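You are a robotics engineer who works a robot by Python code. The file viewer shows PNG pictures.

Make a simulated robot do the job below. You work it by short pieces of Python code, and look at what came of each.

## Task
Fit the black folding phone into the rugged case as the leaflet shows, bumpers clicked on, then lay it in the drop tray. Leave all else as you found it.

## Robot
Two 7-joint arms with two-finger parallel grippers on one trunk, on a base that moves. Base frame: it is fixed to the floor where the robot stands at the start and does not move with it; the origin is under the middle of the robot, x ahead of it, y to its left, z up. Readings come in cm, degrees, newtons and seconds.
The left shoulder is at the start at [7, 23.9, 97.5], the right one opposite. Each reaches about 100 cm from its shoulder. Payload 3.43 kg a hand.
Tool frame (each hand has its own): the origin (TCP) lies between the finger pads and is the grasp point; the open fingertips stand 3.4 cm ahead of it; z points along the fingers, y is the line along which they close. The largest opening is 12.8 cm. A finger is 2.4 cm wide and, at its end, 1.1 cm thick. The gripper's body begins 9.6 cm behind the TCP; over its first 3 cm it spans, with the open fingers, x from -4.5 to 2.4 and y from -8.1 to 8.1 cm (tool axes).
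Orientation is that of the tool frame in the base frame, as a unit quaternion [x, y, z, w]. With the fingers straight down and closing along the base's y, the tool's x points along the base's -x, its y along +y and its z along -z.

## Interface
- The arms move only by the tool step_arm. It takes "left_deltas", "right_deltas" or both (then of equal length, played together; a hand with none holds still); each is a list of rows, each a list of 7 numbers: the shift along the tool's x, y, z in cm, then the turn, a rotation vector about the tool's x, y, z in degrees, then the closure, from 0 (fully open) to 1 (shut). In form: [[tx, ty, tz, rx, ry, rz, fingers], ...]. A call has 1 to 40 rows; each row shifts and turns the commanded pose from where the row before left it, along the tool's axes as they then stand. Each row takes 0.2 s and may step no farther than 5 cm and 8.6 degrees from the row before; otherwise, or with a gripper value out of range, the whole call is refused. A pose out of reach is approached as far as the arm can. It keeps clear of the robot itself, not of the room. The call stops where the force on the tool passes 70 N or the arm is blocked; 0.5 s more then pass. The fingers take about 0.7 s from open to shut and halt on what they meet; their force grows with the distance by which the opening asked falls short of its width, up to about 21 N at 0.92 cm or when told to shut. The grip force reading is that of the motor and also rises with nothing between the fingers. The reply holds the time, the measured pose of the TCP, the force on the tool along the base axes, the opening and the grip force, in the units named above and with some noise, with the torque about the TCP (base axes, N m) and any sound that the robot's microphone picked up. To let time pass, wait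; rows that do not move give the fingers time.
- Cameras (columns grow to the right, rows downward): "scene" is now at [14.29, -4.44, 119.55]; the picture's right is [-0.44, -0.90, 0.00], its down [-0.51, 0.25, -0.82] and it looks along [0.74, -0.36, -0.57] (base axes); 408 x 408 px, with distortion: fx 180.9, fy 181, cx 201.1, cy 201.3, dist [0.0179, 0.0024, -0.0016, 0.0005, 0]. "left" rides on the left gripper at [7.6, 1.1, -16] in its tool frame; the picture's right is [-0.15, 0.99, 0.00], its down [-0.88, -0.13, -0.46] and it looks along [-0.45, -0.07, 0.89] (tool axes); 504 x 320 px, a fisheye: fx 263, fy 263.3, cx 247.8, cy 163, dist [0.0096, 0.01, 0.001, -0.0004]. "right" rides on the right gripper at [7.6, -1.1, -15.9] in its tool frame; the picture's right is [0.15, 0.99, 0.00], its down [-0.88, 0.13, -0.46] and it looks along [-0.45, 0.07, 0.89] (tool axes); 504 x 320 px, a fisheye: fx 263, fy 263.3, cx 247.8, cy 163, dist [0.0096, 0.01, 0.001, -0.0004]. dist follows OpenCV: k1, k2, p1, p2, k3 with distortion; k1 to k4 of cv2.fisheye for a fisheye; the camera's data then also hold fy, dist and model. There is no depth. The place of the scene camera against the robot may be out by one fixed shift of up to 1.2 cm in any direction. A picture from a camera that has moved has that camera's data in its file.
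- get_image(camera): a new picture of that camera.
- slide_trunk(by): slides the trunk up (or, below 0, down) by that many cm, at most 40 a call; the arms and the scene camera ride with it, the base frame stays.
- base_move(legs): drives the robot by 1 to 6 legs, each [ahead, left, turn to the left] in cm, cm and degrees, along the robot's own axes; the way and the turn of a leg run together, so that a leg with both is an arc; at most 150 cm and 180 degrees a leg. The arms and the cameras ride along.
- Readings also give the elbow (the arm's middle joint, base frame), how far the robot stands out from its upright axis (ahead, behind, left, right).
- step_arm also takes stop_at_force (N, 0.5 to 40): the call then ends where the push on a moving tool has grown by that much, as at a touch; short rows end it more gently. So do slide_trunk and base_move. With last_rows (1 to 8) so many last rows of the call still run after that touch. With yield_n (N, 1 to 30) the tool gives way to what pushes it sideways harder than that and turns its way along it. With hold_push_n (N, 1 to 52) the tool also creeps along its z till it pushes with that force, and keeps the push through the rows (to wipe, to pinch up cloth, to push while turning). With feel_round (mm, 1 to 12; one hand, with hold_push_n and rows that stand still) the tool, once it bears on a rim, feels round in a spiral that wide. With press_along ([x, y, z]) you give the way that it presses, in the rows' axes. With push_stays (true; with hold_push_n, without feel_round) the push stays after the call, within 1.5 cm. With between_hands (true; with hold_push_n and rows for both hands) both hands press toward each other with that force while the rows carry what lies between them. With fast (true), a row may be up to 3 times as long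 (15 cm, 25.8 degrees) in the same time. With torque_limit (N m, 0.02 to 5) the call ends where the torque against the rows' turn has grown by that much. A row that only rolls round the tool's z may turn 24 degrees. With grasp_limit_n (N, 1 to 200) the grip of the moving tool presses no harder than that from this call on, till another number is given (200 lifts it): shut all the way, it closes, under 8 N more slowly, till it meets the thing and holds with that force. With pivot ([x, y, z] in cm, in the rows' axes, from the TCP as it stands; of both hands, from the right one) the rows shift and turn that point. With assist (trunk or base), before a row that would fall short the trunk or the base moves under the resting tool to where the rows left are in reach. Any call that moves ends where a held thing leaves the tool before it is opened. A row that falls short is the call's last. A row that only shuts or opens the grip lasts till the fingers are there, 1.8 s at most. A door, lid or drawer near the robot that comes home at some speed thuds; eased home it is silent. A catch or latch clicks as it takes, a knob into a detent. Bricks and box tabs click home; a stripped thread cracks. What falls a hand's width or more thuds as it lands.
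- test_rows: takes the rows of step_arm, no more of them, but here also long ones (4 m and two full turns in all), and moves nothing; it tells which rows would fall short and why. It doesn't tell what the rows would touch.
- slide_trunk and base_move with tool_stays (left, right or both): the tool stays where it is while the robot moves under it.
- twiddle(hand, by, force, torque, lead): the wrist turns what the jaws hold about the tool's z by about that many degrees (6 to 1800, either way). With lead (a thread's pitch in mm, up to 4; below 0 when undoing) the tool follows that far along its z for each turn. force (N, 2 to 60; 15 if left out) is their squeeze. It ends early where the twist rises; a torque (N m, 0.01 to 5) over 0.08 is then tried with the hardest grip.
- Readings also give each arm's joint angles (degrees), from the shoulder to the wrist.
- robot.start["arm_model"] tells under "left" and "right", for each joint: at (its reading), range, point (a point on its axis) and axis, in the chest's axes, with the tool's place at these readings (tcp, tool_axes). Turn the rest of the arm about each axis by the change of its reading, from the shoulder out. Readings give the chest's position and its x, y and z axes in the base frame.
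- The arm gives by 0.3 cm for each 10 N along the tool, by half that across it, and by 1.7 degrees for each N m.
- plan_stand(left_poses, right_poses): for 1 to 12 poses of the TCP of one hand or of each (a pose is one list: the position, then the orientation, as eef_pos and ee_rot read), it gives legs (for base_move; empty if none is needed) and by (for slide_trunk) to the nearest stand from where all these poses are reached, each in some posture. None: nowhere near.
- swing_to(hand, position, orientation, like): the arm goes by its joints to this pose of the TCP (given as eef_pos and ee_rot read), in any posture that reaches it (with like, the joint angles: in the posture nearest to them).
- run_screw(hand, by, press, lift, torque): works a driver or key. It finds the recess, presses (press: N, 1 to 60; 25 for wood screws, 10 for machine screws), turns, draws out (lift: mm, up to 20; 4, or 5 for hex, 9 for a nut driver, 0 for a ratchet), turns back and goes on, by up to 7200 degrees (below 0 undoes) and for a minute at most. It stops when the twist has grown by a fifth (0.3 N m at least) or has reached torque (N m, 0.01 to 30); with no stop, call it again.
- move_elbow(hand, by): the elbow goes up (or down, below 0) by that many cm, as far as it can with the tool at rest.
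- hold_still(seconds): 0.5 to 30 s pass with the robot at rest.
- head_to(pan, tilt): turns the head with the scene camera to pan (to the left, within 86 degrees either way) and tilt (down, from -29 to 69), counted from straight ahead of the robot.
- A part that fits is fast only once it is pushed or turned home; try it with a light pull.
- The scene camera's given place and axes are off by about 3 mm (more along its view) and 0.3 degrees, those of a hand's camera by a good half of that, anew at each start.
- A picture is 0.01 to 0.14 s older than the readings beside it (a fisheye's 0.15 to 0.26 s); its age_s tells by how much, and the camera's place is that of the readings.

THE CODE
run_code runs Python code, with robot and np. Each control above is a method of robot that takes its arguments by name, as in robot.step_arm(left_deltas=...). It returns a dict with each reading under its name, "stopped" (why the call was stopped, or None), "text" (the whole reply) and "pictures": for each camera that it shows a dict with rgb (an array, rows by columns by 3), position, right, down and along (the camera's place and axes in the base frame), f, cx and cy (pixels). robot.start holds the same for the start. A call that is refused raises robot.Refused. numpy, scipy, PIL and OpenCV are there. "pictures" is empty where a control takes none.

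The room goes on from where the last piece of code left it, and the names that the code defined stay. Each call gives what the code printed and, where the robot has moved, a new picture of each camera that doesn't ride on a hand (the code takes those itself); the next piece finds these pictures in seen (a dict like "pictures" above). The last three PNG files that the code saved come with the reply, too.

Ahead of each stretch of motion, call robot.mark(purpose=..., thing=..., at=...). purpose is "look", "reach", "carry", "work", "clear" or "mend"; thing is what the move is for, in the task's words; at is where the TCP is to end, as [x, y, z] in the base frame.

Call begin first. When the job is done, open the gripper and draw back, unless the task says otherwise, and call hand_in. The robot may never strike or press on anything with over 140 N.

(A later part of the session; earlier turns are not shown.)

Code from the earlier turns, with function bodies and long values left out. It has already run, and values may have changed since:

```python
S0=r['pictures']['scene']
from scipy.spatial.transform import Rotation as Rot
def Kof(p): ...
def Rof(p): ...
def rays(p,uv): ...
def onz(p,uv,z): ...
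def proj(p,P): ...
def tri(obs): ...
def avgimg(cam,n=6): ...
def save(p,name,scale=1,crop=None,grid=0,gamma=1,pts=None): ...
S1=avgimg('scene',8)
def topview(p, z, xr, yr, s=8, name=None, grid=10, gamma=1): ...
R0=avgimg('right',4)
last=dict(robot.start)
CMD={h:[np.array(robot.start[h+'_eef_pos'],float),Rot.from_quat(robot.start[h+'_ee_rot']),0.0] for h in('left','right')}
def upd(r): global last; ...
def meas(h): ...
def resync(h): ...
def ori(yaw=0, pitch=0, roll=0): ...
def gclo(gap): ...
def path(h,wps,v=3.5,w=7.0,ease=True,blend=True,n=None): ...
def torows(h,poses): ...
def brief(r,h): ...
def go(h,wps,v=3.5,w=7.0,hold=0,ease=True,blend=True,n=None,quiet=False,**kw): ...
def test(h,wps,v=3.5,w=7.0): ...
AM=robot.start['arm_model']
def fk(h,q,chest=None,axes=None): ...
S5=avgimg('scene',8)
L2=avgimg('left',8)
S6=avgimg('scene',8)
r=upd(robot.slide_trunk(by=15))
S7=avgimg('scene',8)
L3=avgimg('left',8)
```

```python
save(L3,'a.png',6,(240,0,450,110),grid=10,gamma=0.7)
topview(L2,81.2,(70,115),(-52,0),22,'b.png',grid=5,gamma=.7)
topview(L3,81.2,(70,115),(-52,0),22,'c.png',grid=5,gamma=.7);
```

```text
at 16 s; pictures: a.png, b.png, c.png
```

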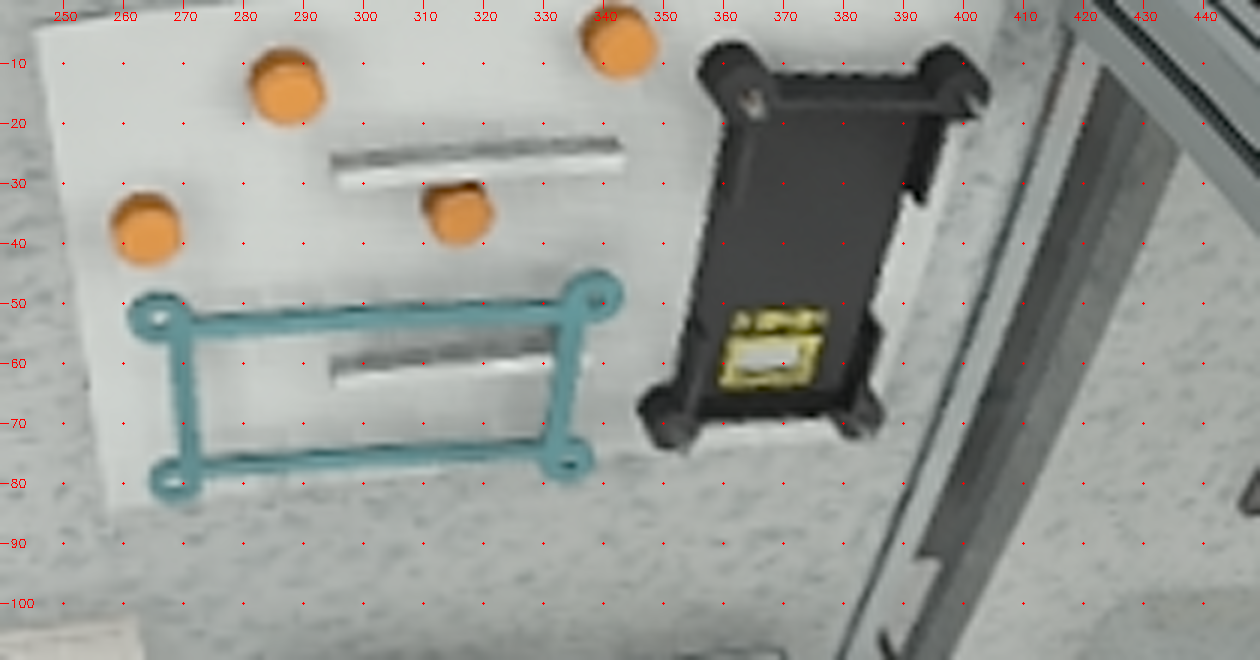

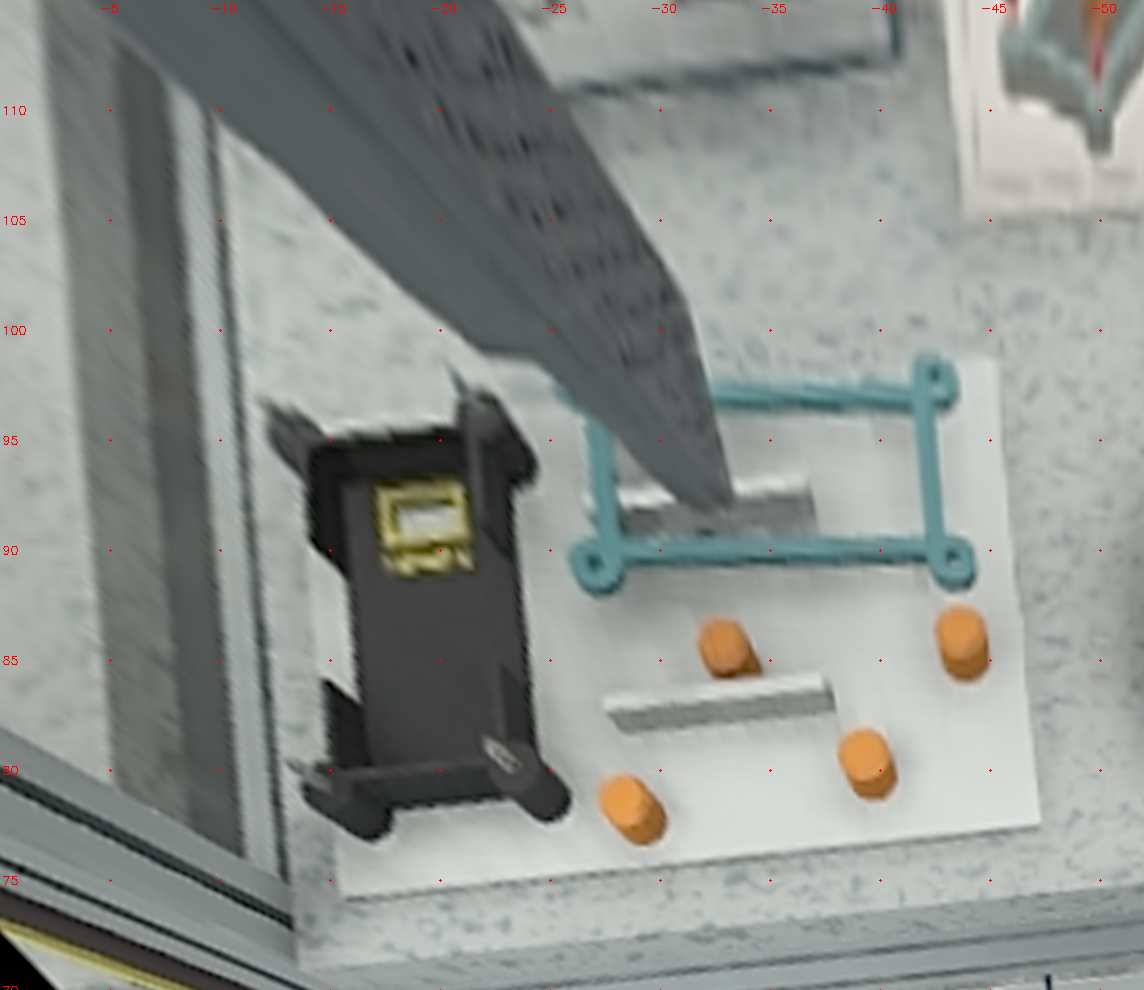

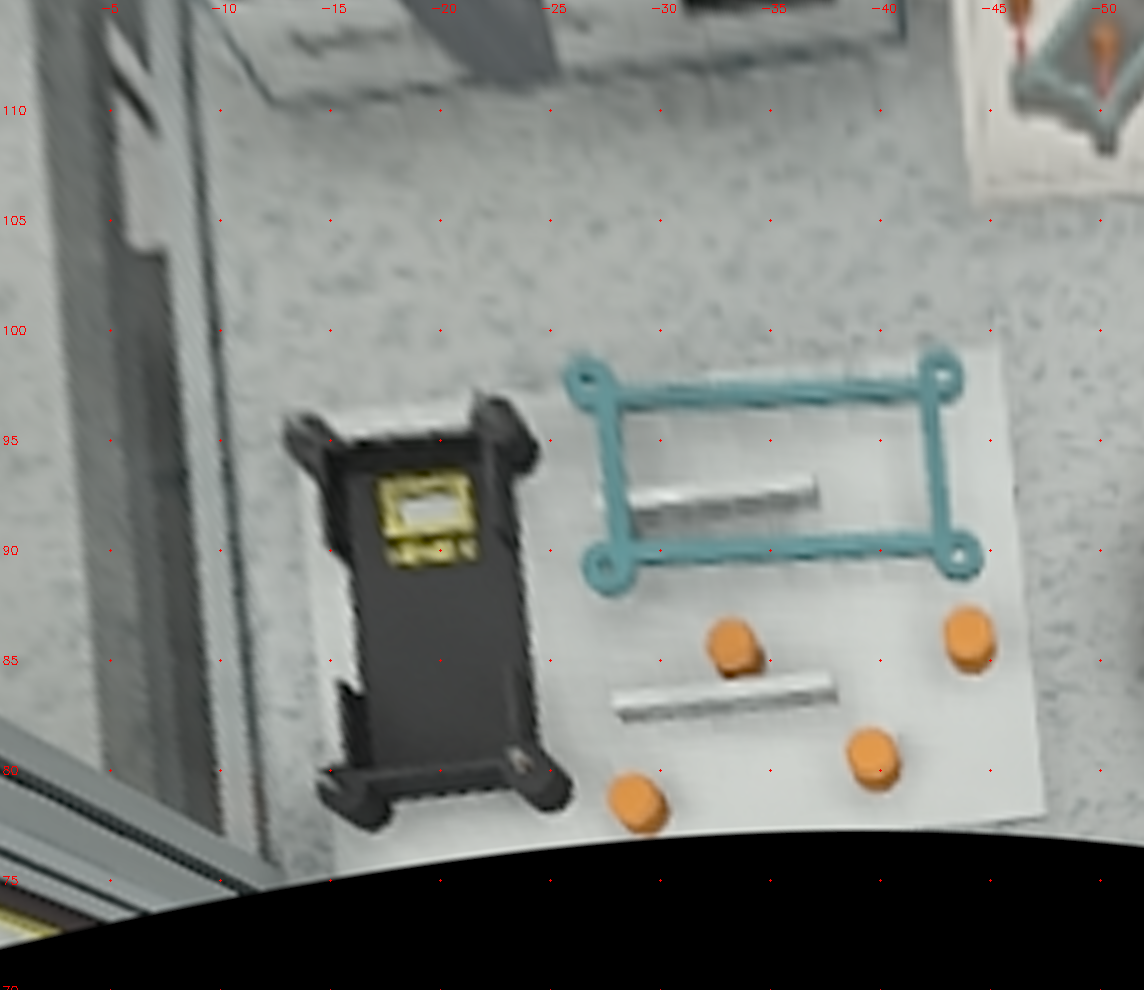

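```python
for z in (5,15,25): print(z,onz(R0,[(395,38),(378,38),(330,22),(310,0),(436,10)],z)[:,:2].tolist())
print(tri([(R0,(394,33)),(S0,(201,394)),(S1,(194,392))]))
save(R0,'a.png',6,(290,0,460,70),grid=10)
from scipy.optimize import least_squares
def ik(h,p,R,q0,base=None,zc=None):
    if base is None: chest=last['chest position'];axes=last['chest axes']
    else: chest=[base[0]+.15,base[1]-.2,zc or last['chest position'][2]];axes=Rot.from_euler('z',base[2],degrees=True).as_matrix().T
    rg=np.array(AM[h]['range']);q0=np.clip(np.array(q0,float),rg[:,0]+1,rg[:,1]-1)
    def f(q):
        pts,Rt=fk(h,q,chest,axes)
        return np.r_[pts[-1]-p,np.degrees((Rot.from_matrix(Rt)*R.inv()).as_rotvec())*.5,0.003*(q-q0)*np.array([1,1,3,.3,1,.3,.1])]
    s=least_squares(f,q0,bounds=(rg[:,0],rg[:,1]));pts,_=fk(h,s.x,chest,axes)
    return s.x,np.abs(s.fun[:6]).max(),pts
q0=last['right_joint angles']
for b in [(43,-104,40),(40,-108,45),(42,-112,50)]:
    for P in ([135,-139,83.5],[133,-139,100],[120,-128,106]):
        q,e,pts=ik('right',np.array(P),ori(-112),q0,b);print(b,P,q.round(),round(e,2),pts[3].round())
print(robot.plan_stand(right_poses=[[135,-139,83.5,*ori(-112).as_quat()],[133,-139,98,*ori(-112).as_quat()]])['text'])
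```

```text
5 [[24.13347763481838, 22.24650992160624], [26.625381267150864, 14.05670871194792], [25.825805258796407, -8.294586220275662], [18.86461013282334, -17.928627397378097], [4.032105660559708, 41.05743661952763]]
15 [[25.522275317921434, 16.482305245647076], [27.78170356707149, 9.056549302306358], [27.056721831350153, -11.209542259059535], [20.7449525031169, -19.944801723585943], [7.296206261309809, 33.53831761406746]]
25 [[26.911073001024487, 10.718100569687913], [28.938025866992106, 4.056389892664789], [28.287638403903898, -14.12449829784341], [22.62529487341046, -21.96097604979379], [10.560306862059903, 26.019198608607276]]
(array([25.7 , -0.39, 46.32]), [array([ 7.7, -8.2]), array([-32.8,  16.1]), array([37.2, 14.4])])
(43, -104, 40) [135, -139, 83.5] [ 75.  72. -76.  37. -93.  86. -63.] 0.0 [ 101. -139.  109.]
(43, -104, 40) [133, -139, 100] [  97.   75.  -76.   45. -104.  106.  -60.] 0.0 [ 100. -140.  115.]
(43, -104, 40) [120, -128, 106] [111.  85. -86.  88. -89. 115. -24.] 0.01 [  96. -147.  115.]
(40, -108, 45) [135, -139, 83.5] [ 76.  71. -76.  28. -93.  86. -67.] 0.0 [ 101. -137.  109.]
(40, -108, 45) [133, -139, 100] [  98.   75.  -76.   38. -107.  106.  -62.] 0.0 [ 100. -139.  116.]
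(40, -108, 45) [120, -128, 106] [119.  86. -94.  85. -90. 115. -25.] 0.03 [  96. -147.  115.]
(42, -112, 50) [135, -139, 83.5] [ 70.  84. -77.  49. -87.  84. -54.] 0.0 [ 102. -144.  111.]
(42, -112, 50) [133, -139, 100] [  96.   86.  -75.   54. -102.  108.  -51.] 0.0 [ 101. -145.  114.]
(42, -112, 50) [120, -128, 106] [ 62.  93. -38.  92. -87. 115. -18.] 0.07 [  98. -149.  115.]
legs: [[22.5, -60.0, 0.0], [0.0, 0.0, 60.0]]
by: 0.0
at 16 s; pictures: scene, a.png
```

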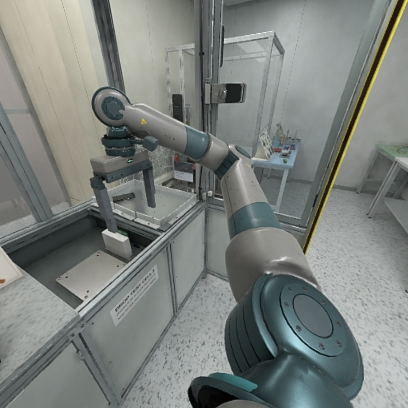

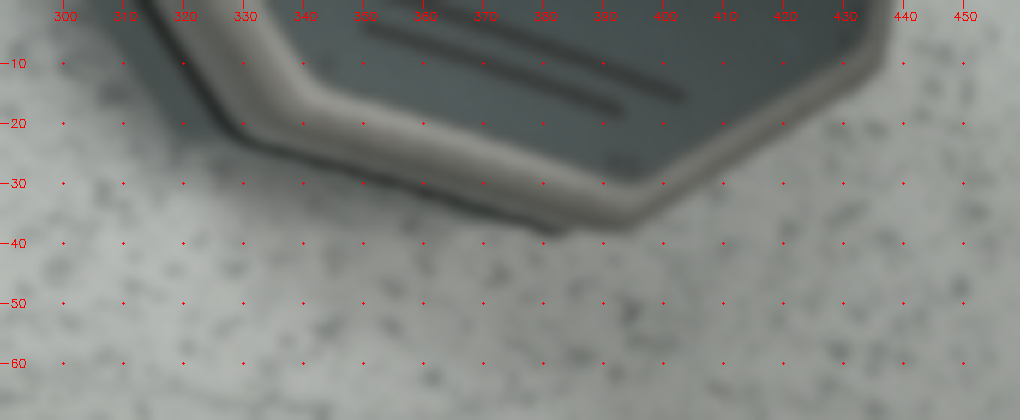

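```python
def leg_to(x,y,hd,frm=None):
    bx,by,bh=frm if frm is not None else last['robot x, y, heading']
    th=np.radians(hd-bh);D=Rot.from_euler('z',-np.radians(bh)-th/2).apply([x-bx,y-by,0])
    k=1 if abs(th)<1e-4 else (th/2)/np.sin(th/2)
    return [float(D[0]*k),float(D[1]*k),float(hd-bh)]
def drive(*tg):
    legs=[];frm=None
    for t in tg: legs.append(leg_to(*t,frm=frm));frm=t
    r=upd(robot.base_move(legs=legs));resync('left');resync('right');print(r['stopped']);print(r['text']);return r
robot.mark(purpose='reach',thing='black folding phone',at=[103,-103,111])
r=drive((43,-112,48))
S8=avgimg('scene',8);R3=avgimg('right',4)
save(S8,'a.png',3,grid=20);save(R3,'b.png',2.5,grid=20)
```

```text
None
clock: 19.3
left_eef_pos: [65.48, -63.05, 116.94]
left_ee_rot: [-0.388, 0.871, 0.121, 0.276]
left_ft_force: [0.4, -0.3, 0.4]
left_torque: [-0.01, 0.01, 0.01]
left_finger_gap: 12.77
left_grip_force: 0.1
left_joint angles: [120.4, 40.8, -80.9, 128.8, 90.9, -96.7, 87.8]
left_elbow: [30.22, -52.03, 130.46]
right_eef_pos: [102.61, -103.25, 111.28]
right_ee_rot: [-0.408, 0.913, 0.0, -0.001]
right_ft_force: [0.1, 0.6, 0.1]
right_torque: [-0.02, 0.01, 0.0]
right_finger_gap: 12.8
right_grip_force: 0.1
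right_joint angles: [107.0, 64.7, -73.3, 114.8, -68.4, 115.2, -124.0]
right_elbow: [106.37, -133.18, 119.49]
trunk travel left (down, up): [-60.5, 33.5]
robot x, y, heading: [42.82, -112.18, 48.0]
stands out: [54.8, 29.9, 56.7, 69.4]
chest position: [43.24, -112.04, 112.4]
chest axes: [[0.6682, 0.744, -0.0033], [-0.744, 0.6682, 0.0012], [0.0031, 0.0016, 1.0]]
head pan, tilt: [-61.9, 27.9]
at 19 s; pictures: scene, a.png, b.png
```

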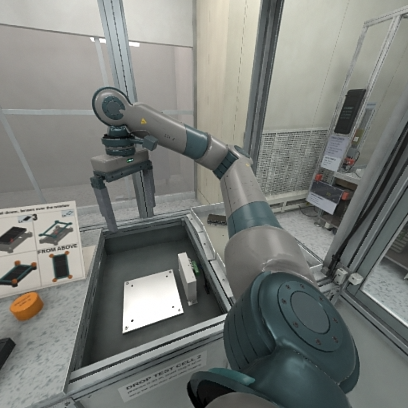

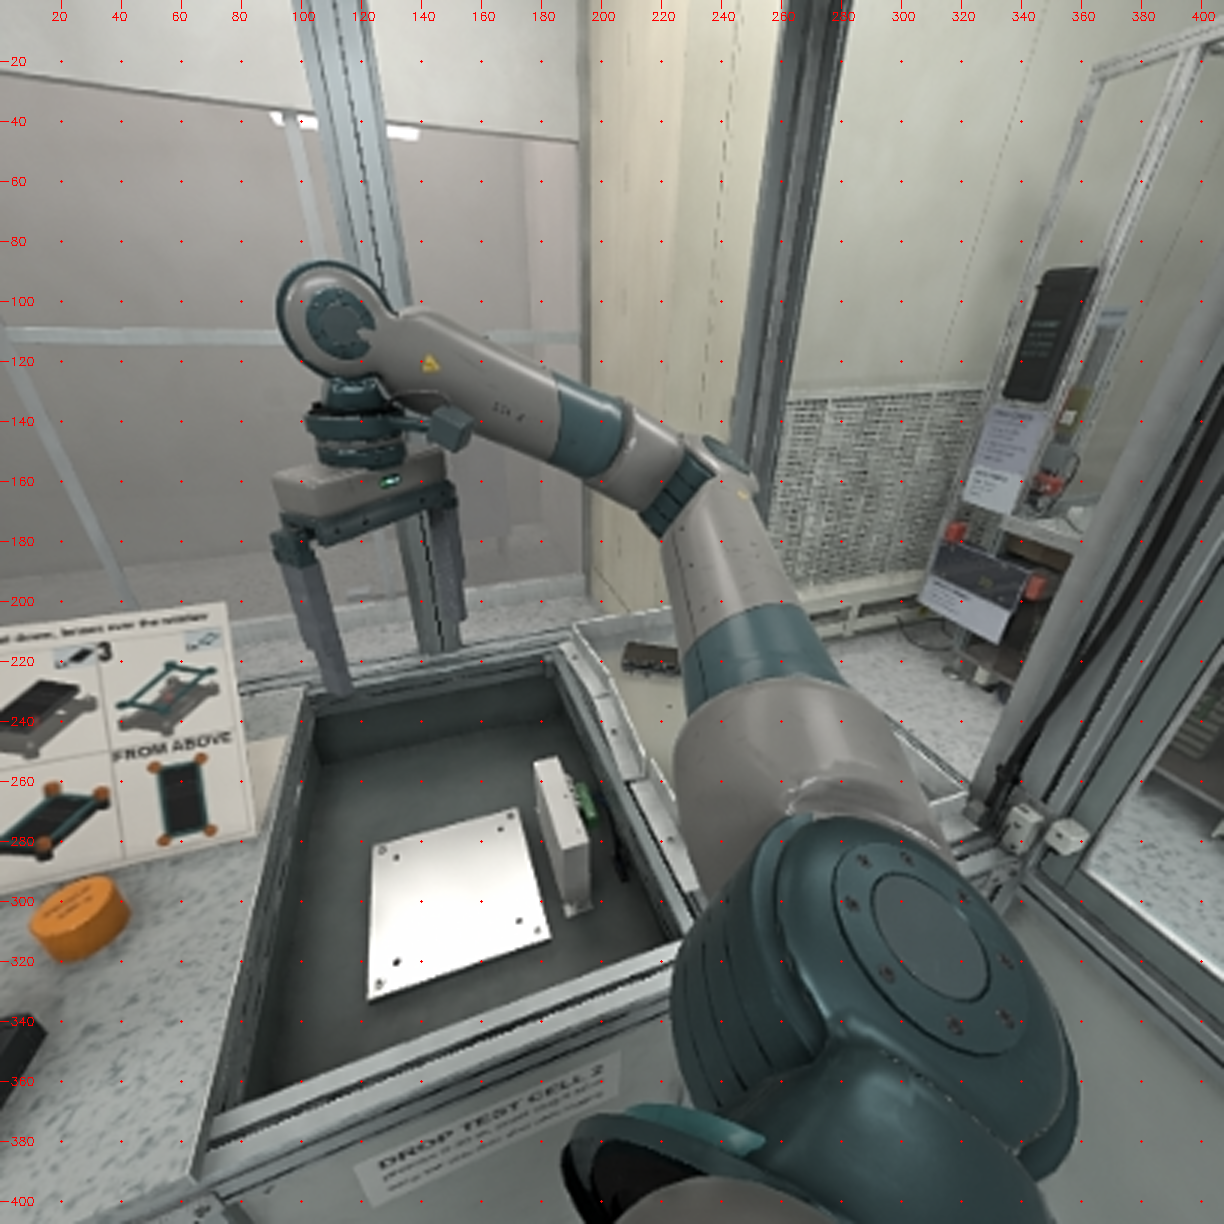

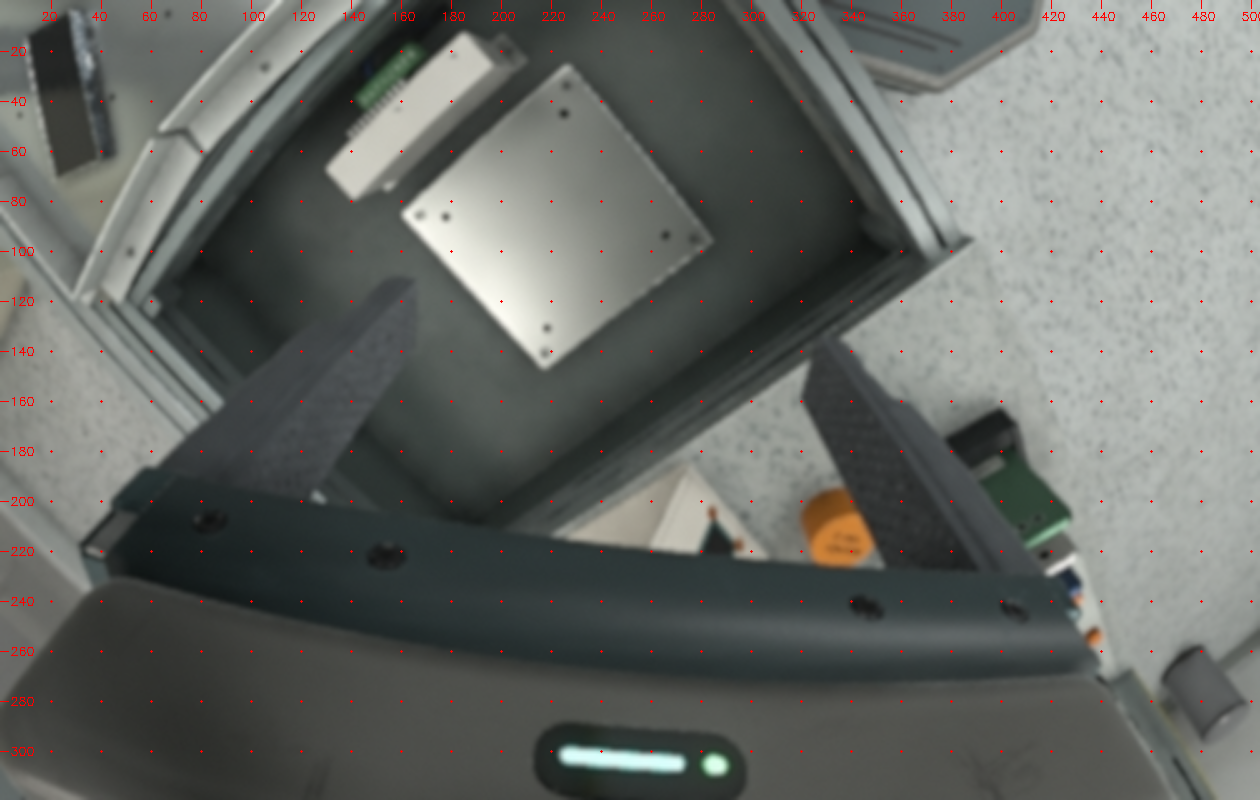

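```python
save(R3,'a.png',11,(0,0,90,90),grid=10,gamma=.7);save(S8,'b.png',18,(190,200,240,240),grid=10,gamma=.7);save(S8,'c.png',10,(0,195,90,300),gamma=.8)
print(tri([(R3,(23,70.5)),(L3,(53.5,181)),(S8,(208,213.7)),(S5,(345,176.5))]))
print(tri([(R3,(10.5,16)),(L3,(26.5,178.3)),(S7,(133,192))]))
print(tri([(R3,(27,4)),(L3,(23,172.3)),(S7,(134.5,195.5))]))
```

```text
(array([ 140.58, -136.01,   80.69]), [array([0.4, 2.1]), array([-0.6,  0.4]), array([0.7, 0.6]), array([-0.4, -0.1])])
(array([ 134.44, -148.17,   81.3 ]), [array([-0.9, -0.7]), array([-0.2,  0.1]), array([-0.4,  0.4])])
(array([ 129.31, -145.72,   81.11]), [array([-0.3,  1.2]), array([-0.5,  0.2]), array([0.1, 0.3])])
at 19 s; pictures: a.png, b.png, c.png
```

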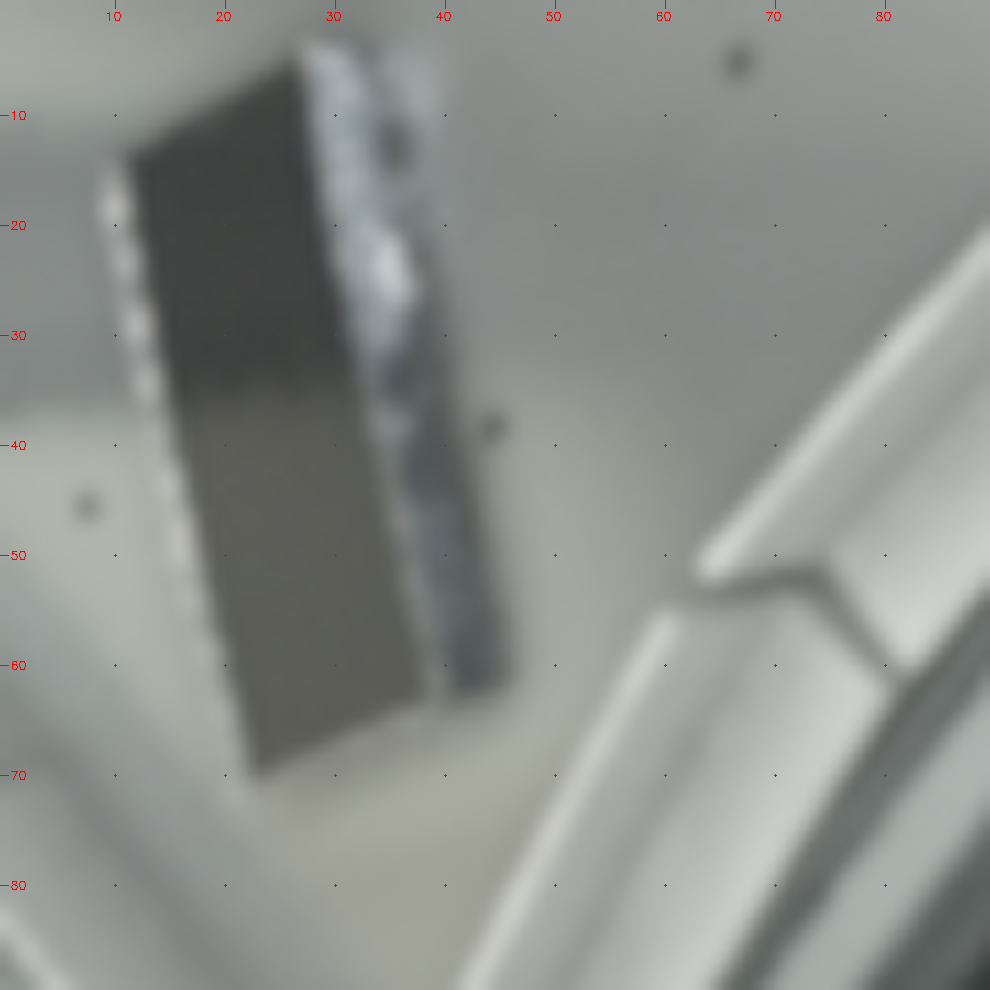

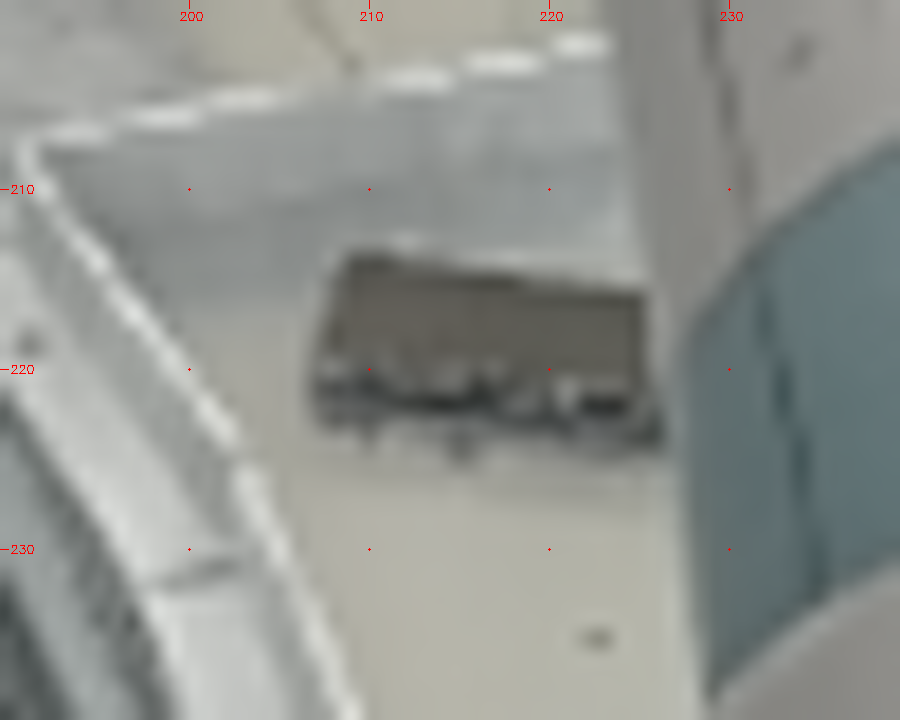

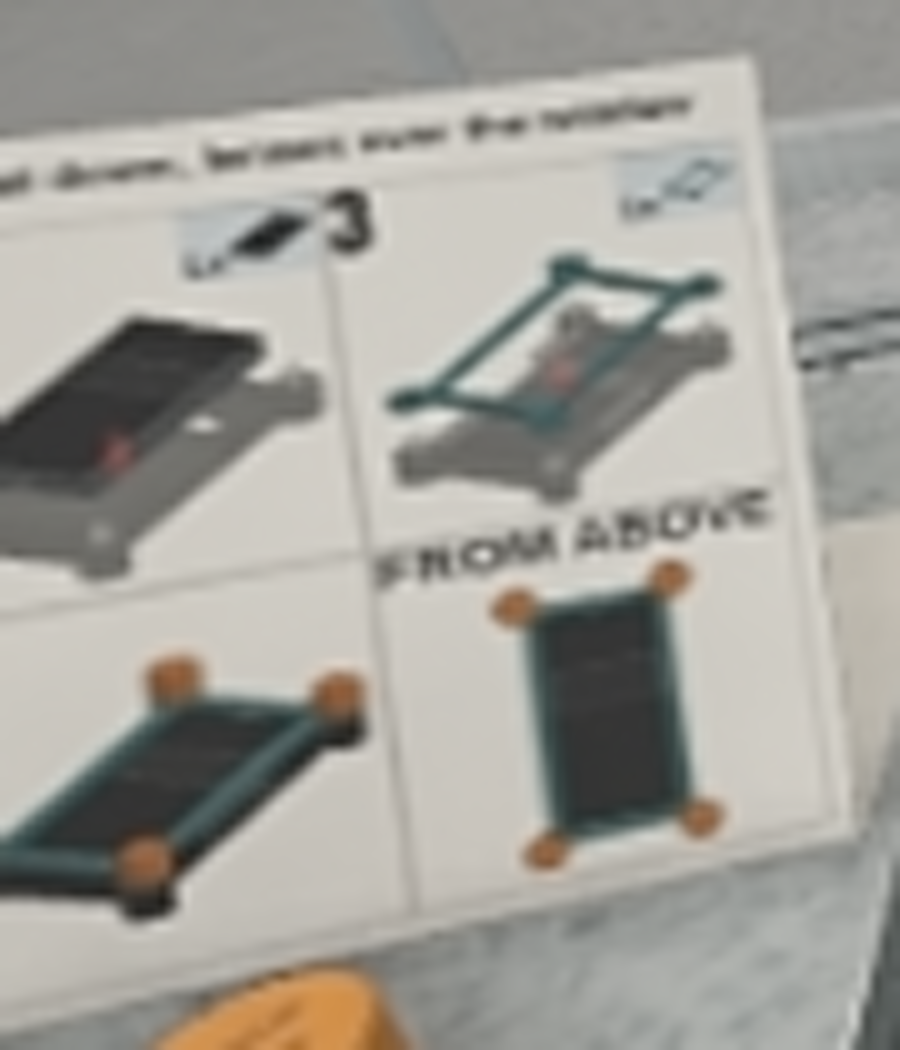

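```python
wps=[([119,-122,103],ori(-34),gclo(11.5)),([135,-140.9,94],ori(-116.5),gclo(10))]
t=test('right',wps)
if 'every row is in reach' in t['text']:
    robot.mark(purpose='reach',thing='black folding phone',at=[135,-140.9,83.2])
    r=go('right',wps)
    R4=avgimg('right',6);save(R4,'a.png',2.5,grid=20,gamma=.8)
    topview(R4,81,(122,148),(-154,-128),36,'b.png',grid=2,gamma=.6)
```

```text
every row is in reach
t 25.3 stopped: None | eef_pos=[134.92, -140.97, 93.96] ft_force=[-0.5, -0.4, 0.1] torque=[-0.01, -0.01, -0.01] finger_gap=10.1 grip_force=0.0 joint angles=[96.5, 85.3, -87.2, 52.4, -95.3, 97.6, -48.5] elbow=[101.47, -146.53, 113.81]
   > right joints allow a turn about the tool's z of: [220.0, -120.0]
   err [-0.08 -0.07 -0.04] [-0.16  0.04 -0.32]
at 25 s; pictures: scene, a.png, b.png
```

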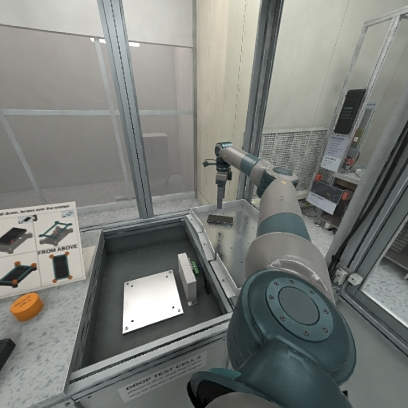

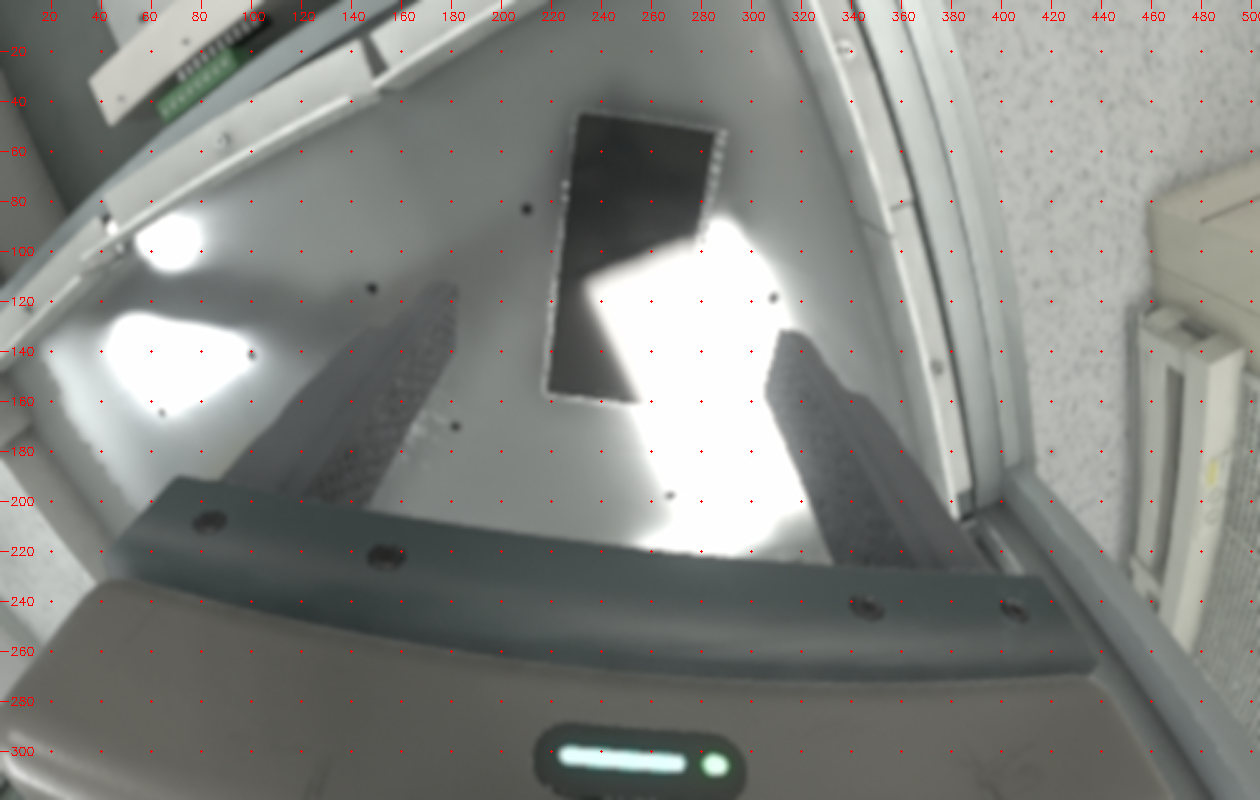

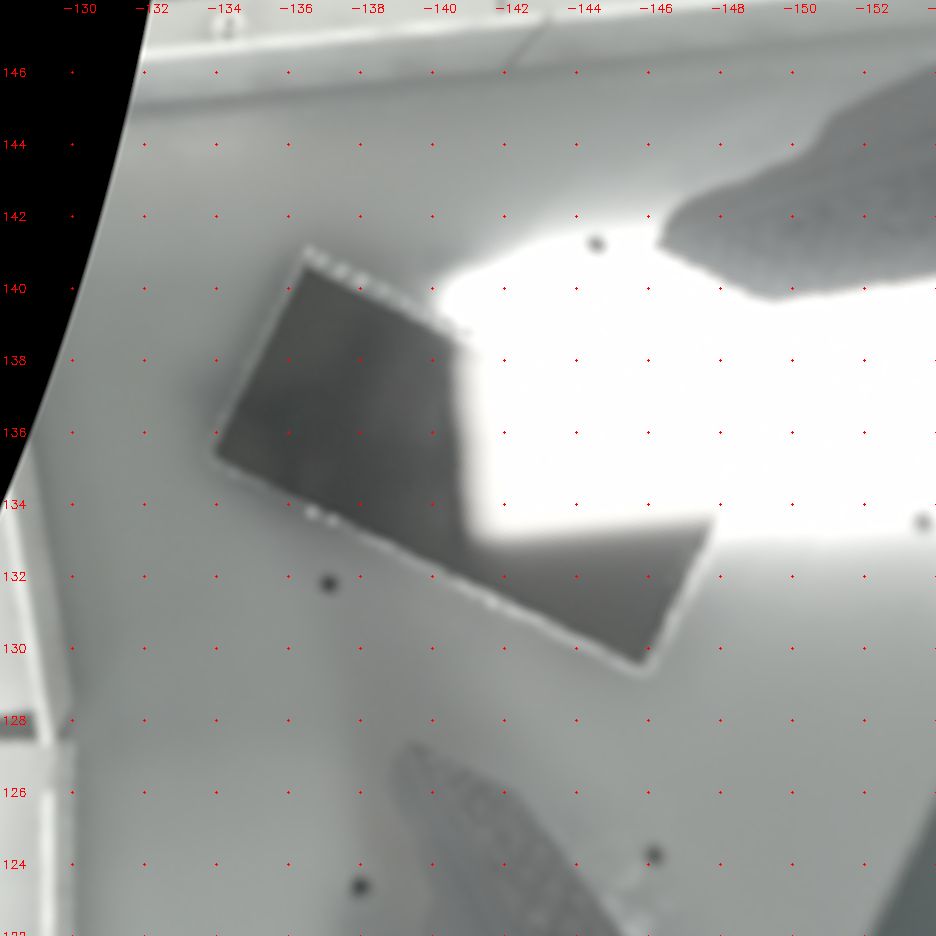

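```python
def blob(p,uv,rad=4,dark=True):
    g=np.asarray(p['rgb'],float).mean(2);u,v=uv
    for _ in range(4):
        yy,xx=np.mgrid[0:g.shape[0],0:g.shape[1]];d=np.hypot(xx-u,yy-v)
        bg=np.median(g[(d>rad)&(d<rad+2)]);w=np.clip((bg-g) if dark else (g-bg),0,None)*(d<=rad);w=np.clip(w-.3*w.max(),0,None)
        u=(w*xx).sum()/w.sum();v=(w*yy).sum()/w.sum()
    return (u,v)
for a,b in [((210,83),(44.3,38.3)),((148,114.5),(66.7,5)),((309,118.5),(7.5,45.5))]:
    print(tri([(R4,blob(R4,a)),(R3,blob(R3,b,2.5))]))
S9=avgimg('scene',8)
save(R4,'a.png',7,(200,30,320,175),grid=10,gamma=.7);save(S9,'b.png',12,(190,160,260,240),grid=10,gamma=.7)
for a,b in [((231,44.5),(38.5,63)),((286.5,52.5),(22.7,70.3)),((218.5,155.5),(26.7,4.5))]:
    print(tri([(R4,a),(R3,b)]))
```

```text
(array([ 131.66, -137.31,   80.74]), [array([-0.2,  1.4]), array([0.2, 0.7])])
(array([ 122.51, -138.32,   79.29]), [array([-0. ,  0.4]), array([0.1, 0.2])])
(array([ 141.45, -145.23,   79.28]), [array([-0. ,  0.2]), array([0. , 0.1])])
(array([ 135.3 , -133.94,   80.84]), [array([-0.2,  0.9]), array([0.1, 0.5])])
(array([ 140.77, -136.64,   80.31]), [array([-0.3,  1. ]), array([0.1, 0.5])])
(array([ 129.43, -145.94,   80.81]), [array([-0. ,  0.9]), array([0.3, 0.4])])
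at 25 s; pictures: a.png, b.png
```

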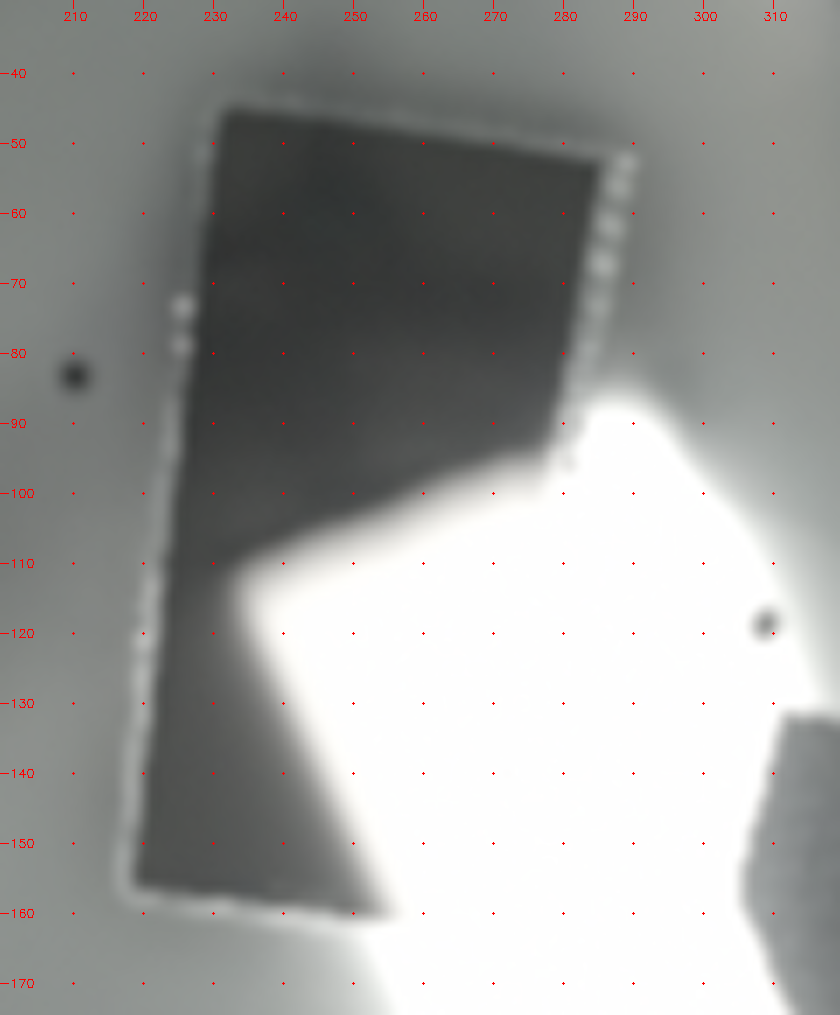

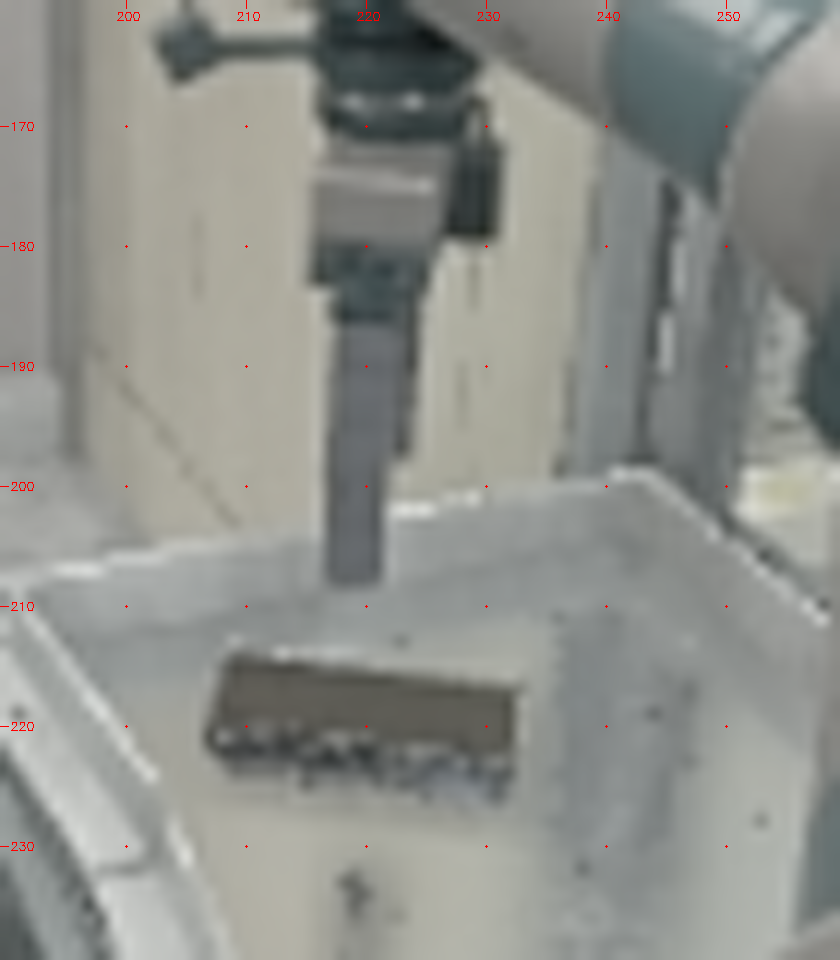

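```python
B_,A_,C_=onz(R4,[(228.5,42.5),(290.5,51),(215.8,158)],80.7)
cen=(A_+C_)/2;print(cen,np.linalg.norm(A_-B_),np.linalg.norm(C_-B_),np.degrees(np.arctan2(*(C_-B_)[1::-1])))
psi=np.degrees(np.arctan2(*(C_-B_)[1::-1]))
r=go('right',[([cen[0],cen[1],85.0],ori(psi),gclo(8.2))],v=3)
R5=avgimg('right',4)
r=go('right',[([cen[0],cen[1],83.0],ori(psi),gclo(8.2))],v=.5,ease=False,stop_at_force=4)
R6=avgimg('right',4)
save(R5,'a.png',2.5,grid=20,gamma=.8);save(R6,'b.png',2.5,grid=20,gamma=.8)
```

```text
[ 135.13 -141.27   80.7 ] 6.759557432150984 13.95754673498923 -116.1671194352078
t 28.1 stopped: None | eef_pos=[134.81, -141.38, 85.09] ft_force=[0.1, 0.7, 0.4] torque=[0.04, 0.0, 0.02] finger_gap=8.1 grip_force=0.1 joint angles=[84.7, 85.7, -91.5, 52.5, -86.3, 84.3, -49.2] elbow=[101.22, -146.43, 111.94]
   > right joints allow a turn about the tool's z of: [220.0, -120.0]
   err [-0.32 -0.11  0.09] [-0.22  0.13  0.08]
t 29.3 stopped: None | eef_pos=[134.92, -141.43, 83.07] ft_force=[-1.0, 0.5, 0.5] torque=[-0.01, 0.01, 0.03] finger_gap=8.1 grip_force=0.2 joint angles=[82.0, 85.2, -92.4, 51.6, -84.2, 81.4, -49.7] elbow=[101.41, -146.36, 111.54]
   > right joints allow a turn about the tool's z of: [220.0, -120.0]
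   err [-0.21 -0.16  0.07] [-0.22  0.13  0.08]
at 29 s; pictures: scene, a.png, b.png
```

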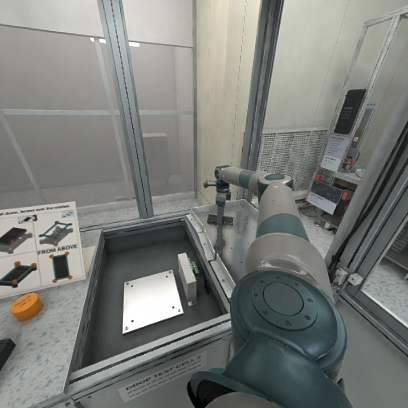

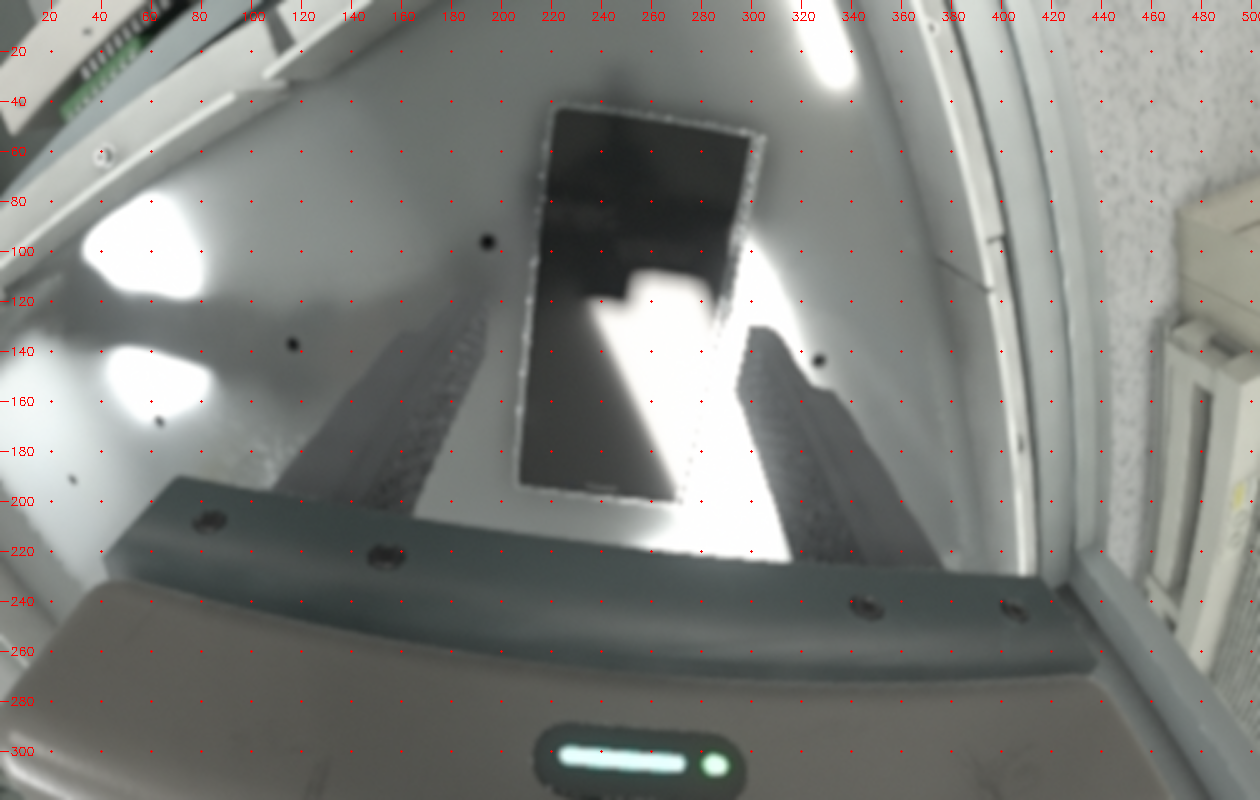

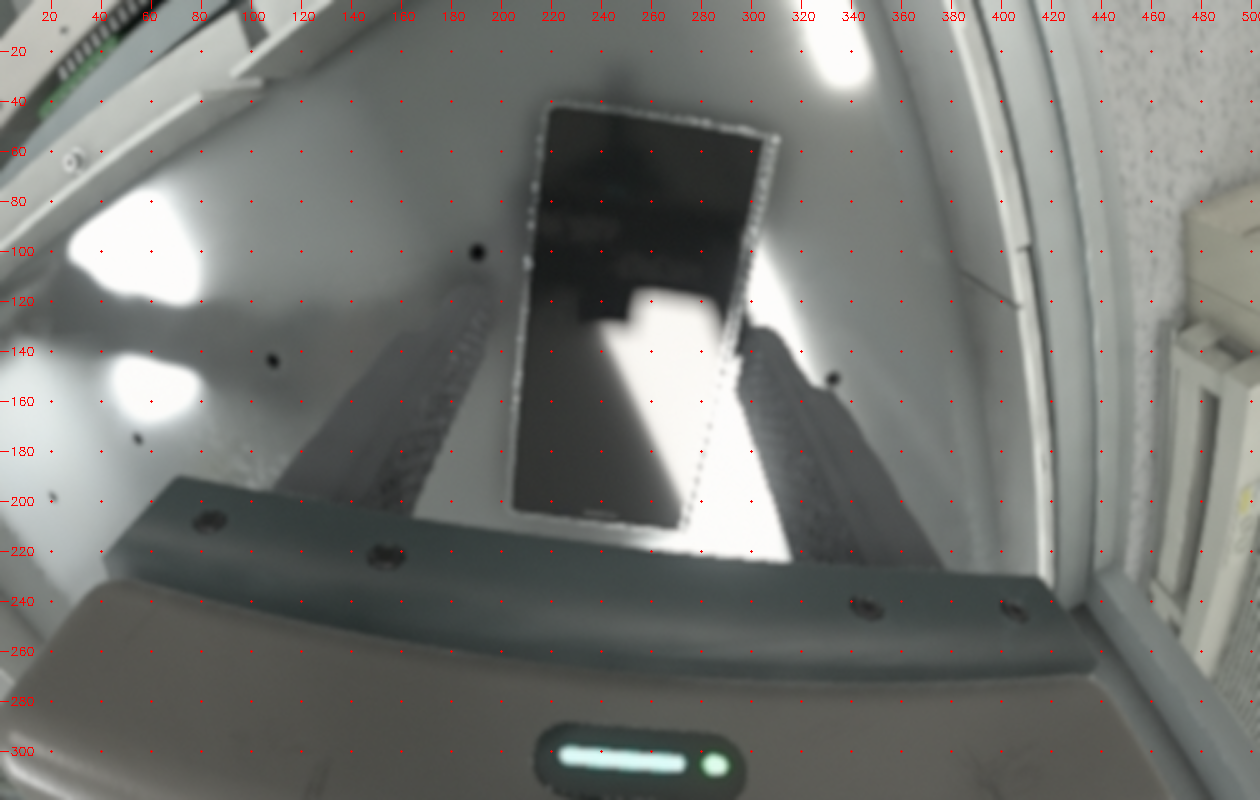

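```python
p,R,g=CMD['right']
r=go('right',[(p+R.apply([0.1,0.22,0.12]),R,gclo(7.2))],n=1,quiet=True)
r=go('right',[(None,None,gclo(5.2))],n=2,hold=2)
R7=avgimg('right',6);st7=meas('right')
save(R7,'a.png',2.5,grid=20,gamma=.8)
```

```text
t 31.4 stopped: None | eef_pos=[135.19, -141.36, 83.06] ft_force=[-1.1, -0.5, 2.5] torque=[0.0, -0.06, 0.07] finger_gap=6.75 grip_force=21.5 joint angles=[81.8, 84.5, -92.4, 50.3, -83.9, 81.4, -50.3] elbow=[101.93, -145.87, 111.68]
   > left_mean force: [-0.14, 0.04, 0.01]
   > right_mean force: [-0.57, -0.21, 1.12]
   > right joints allow a turn about the tool's z of: [220.0, -120.0]
   err [-0.18 -0.08  0.18] [-0.28  0.23  0.02]
at 31 s; pictures: scene, a.png
```

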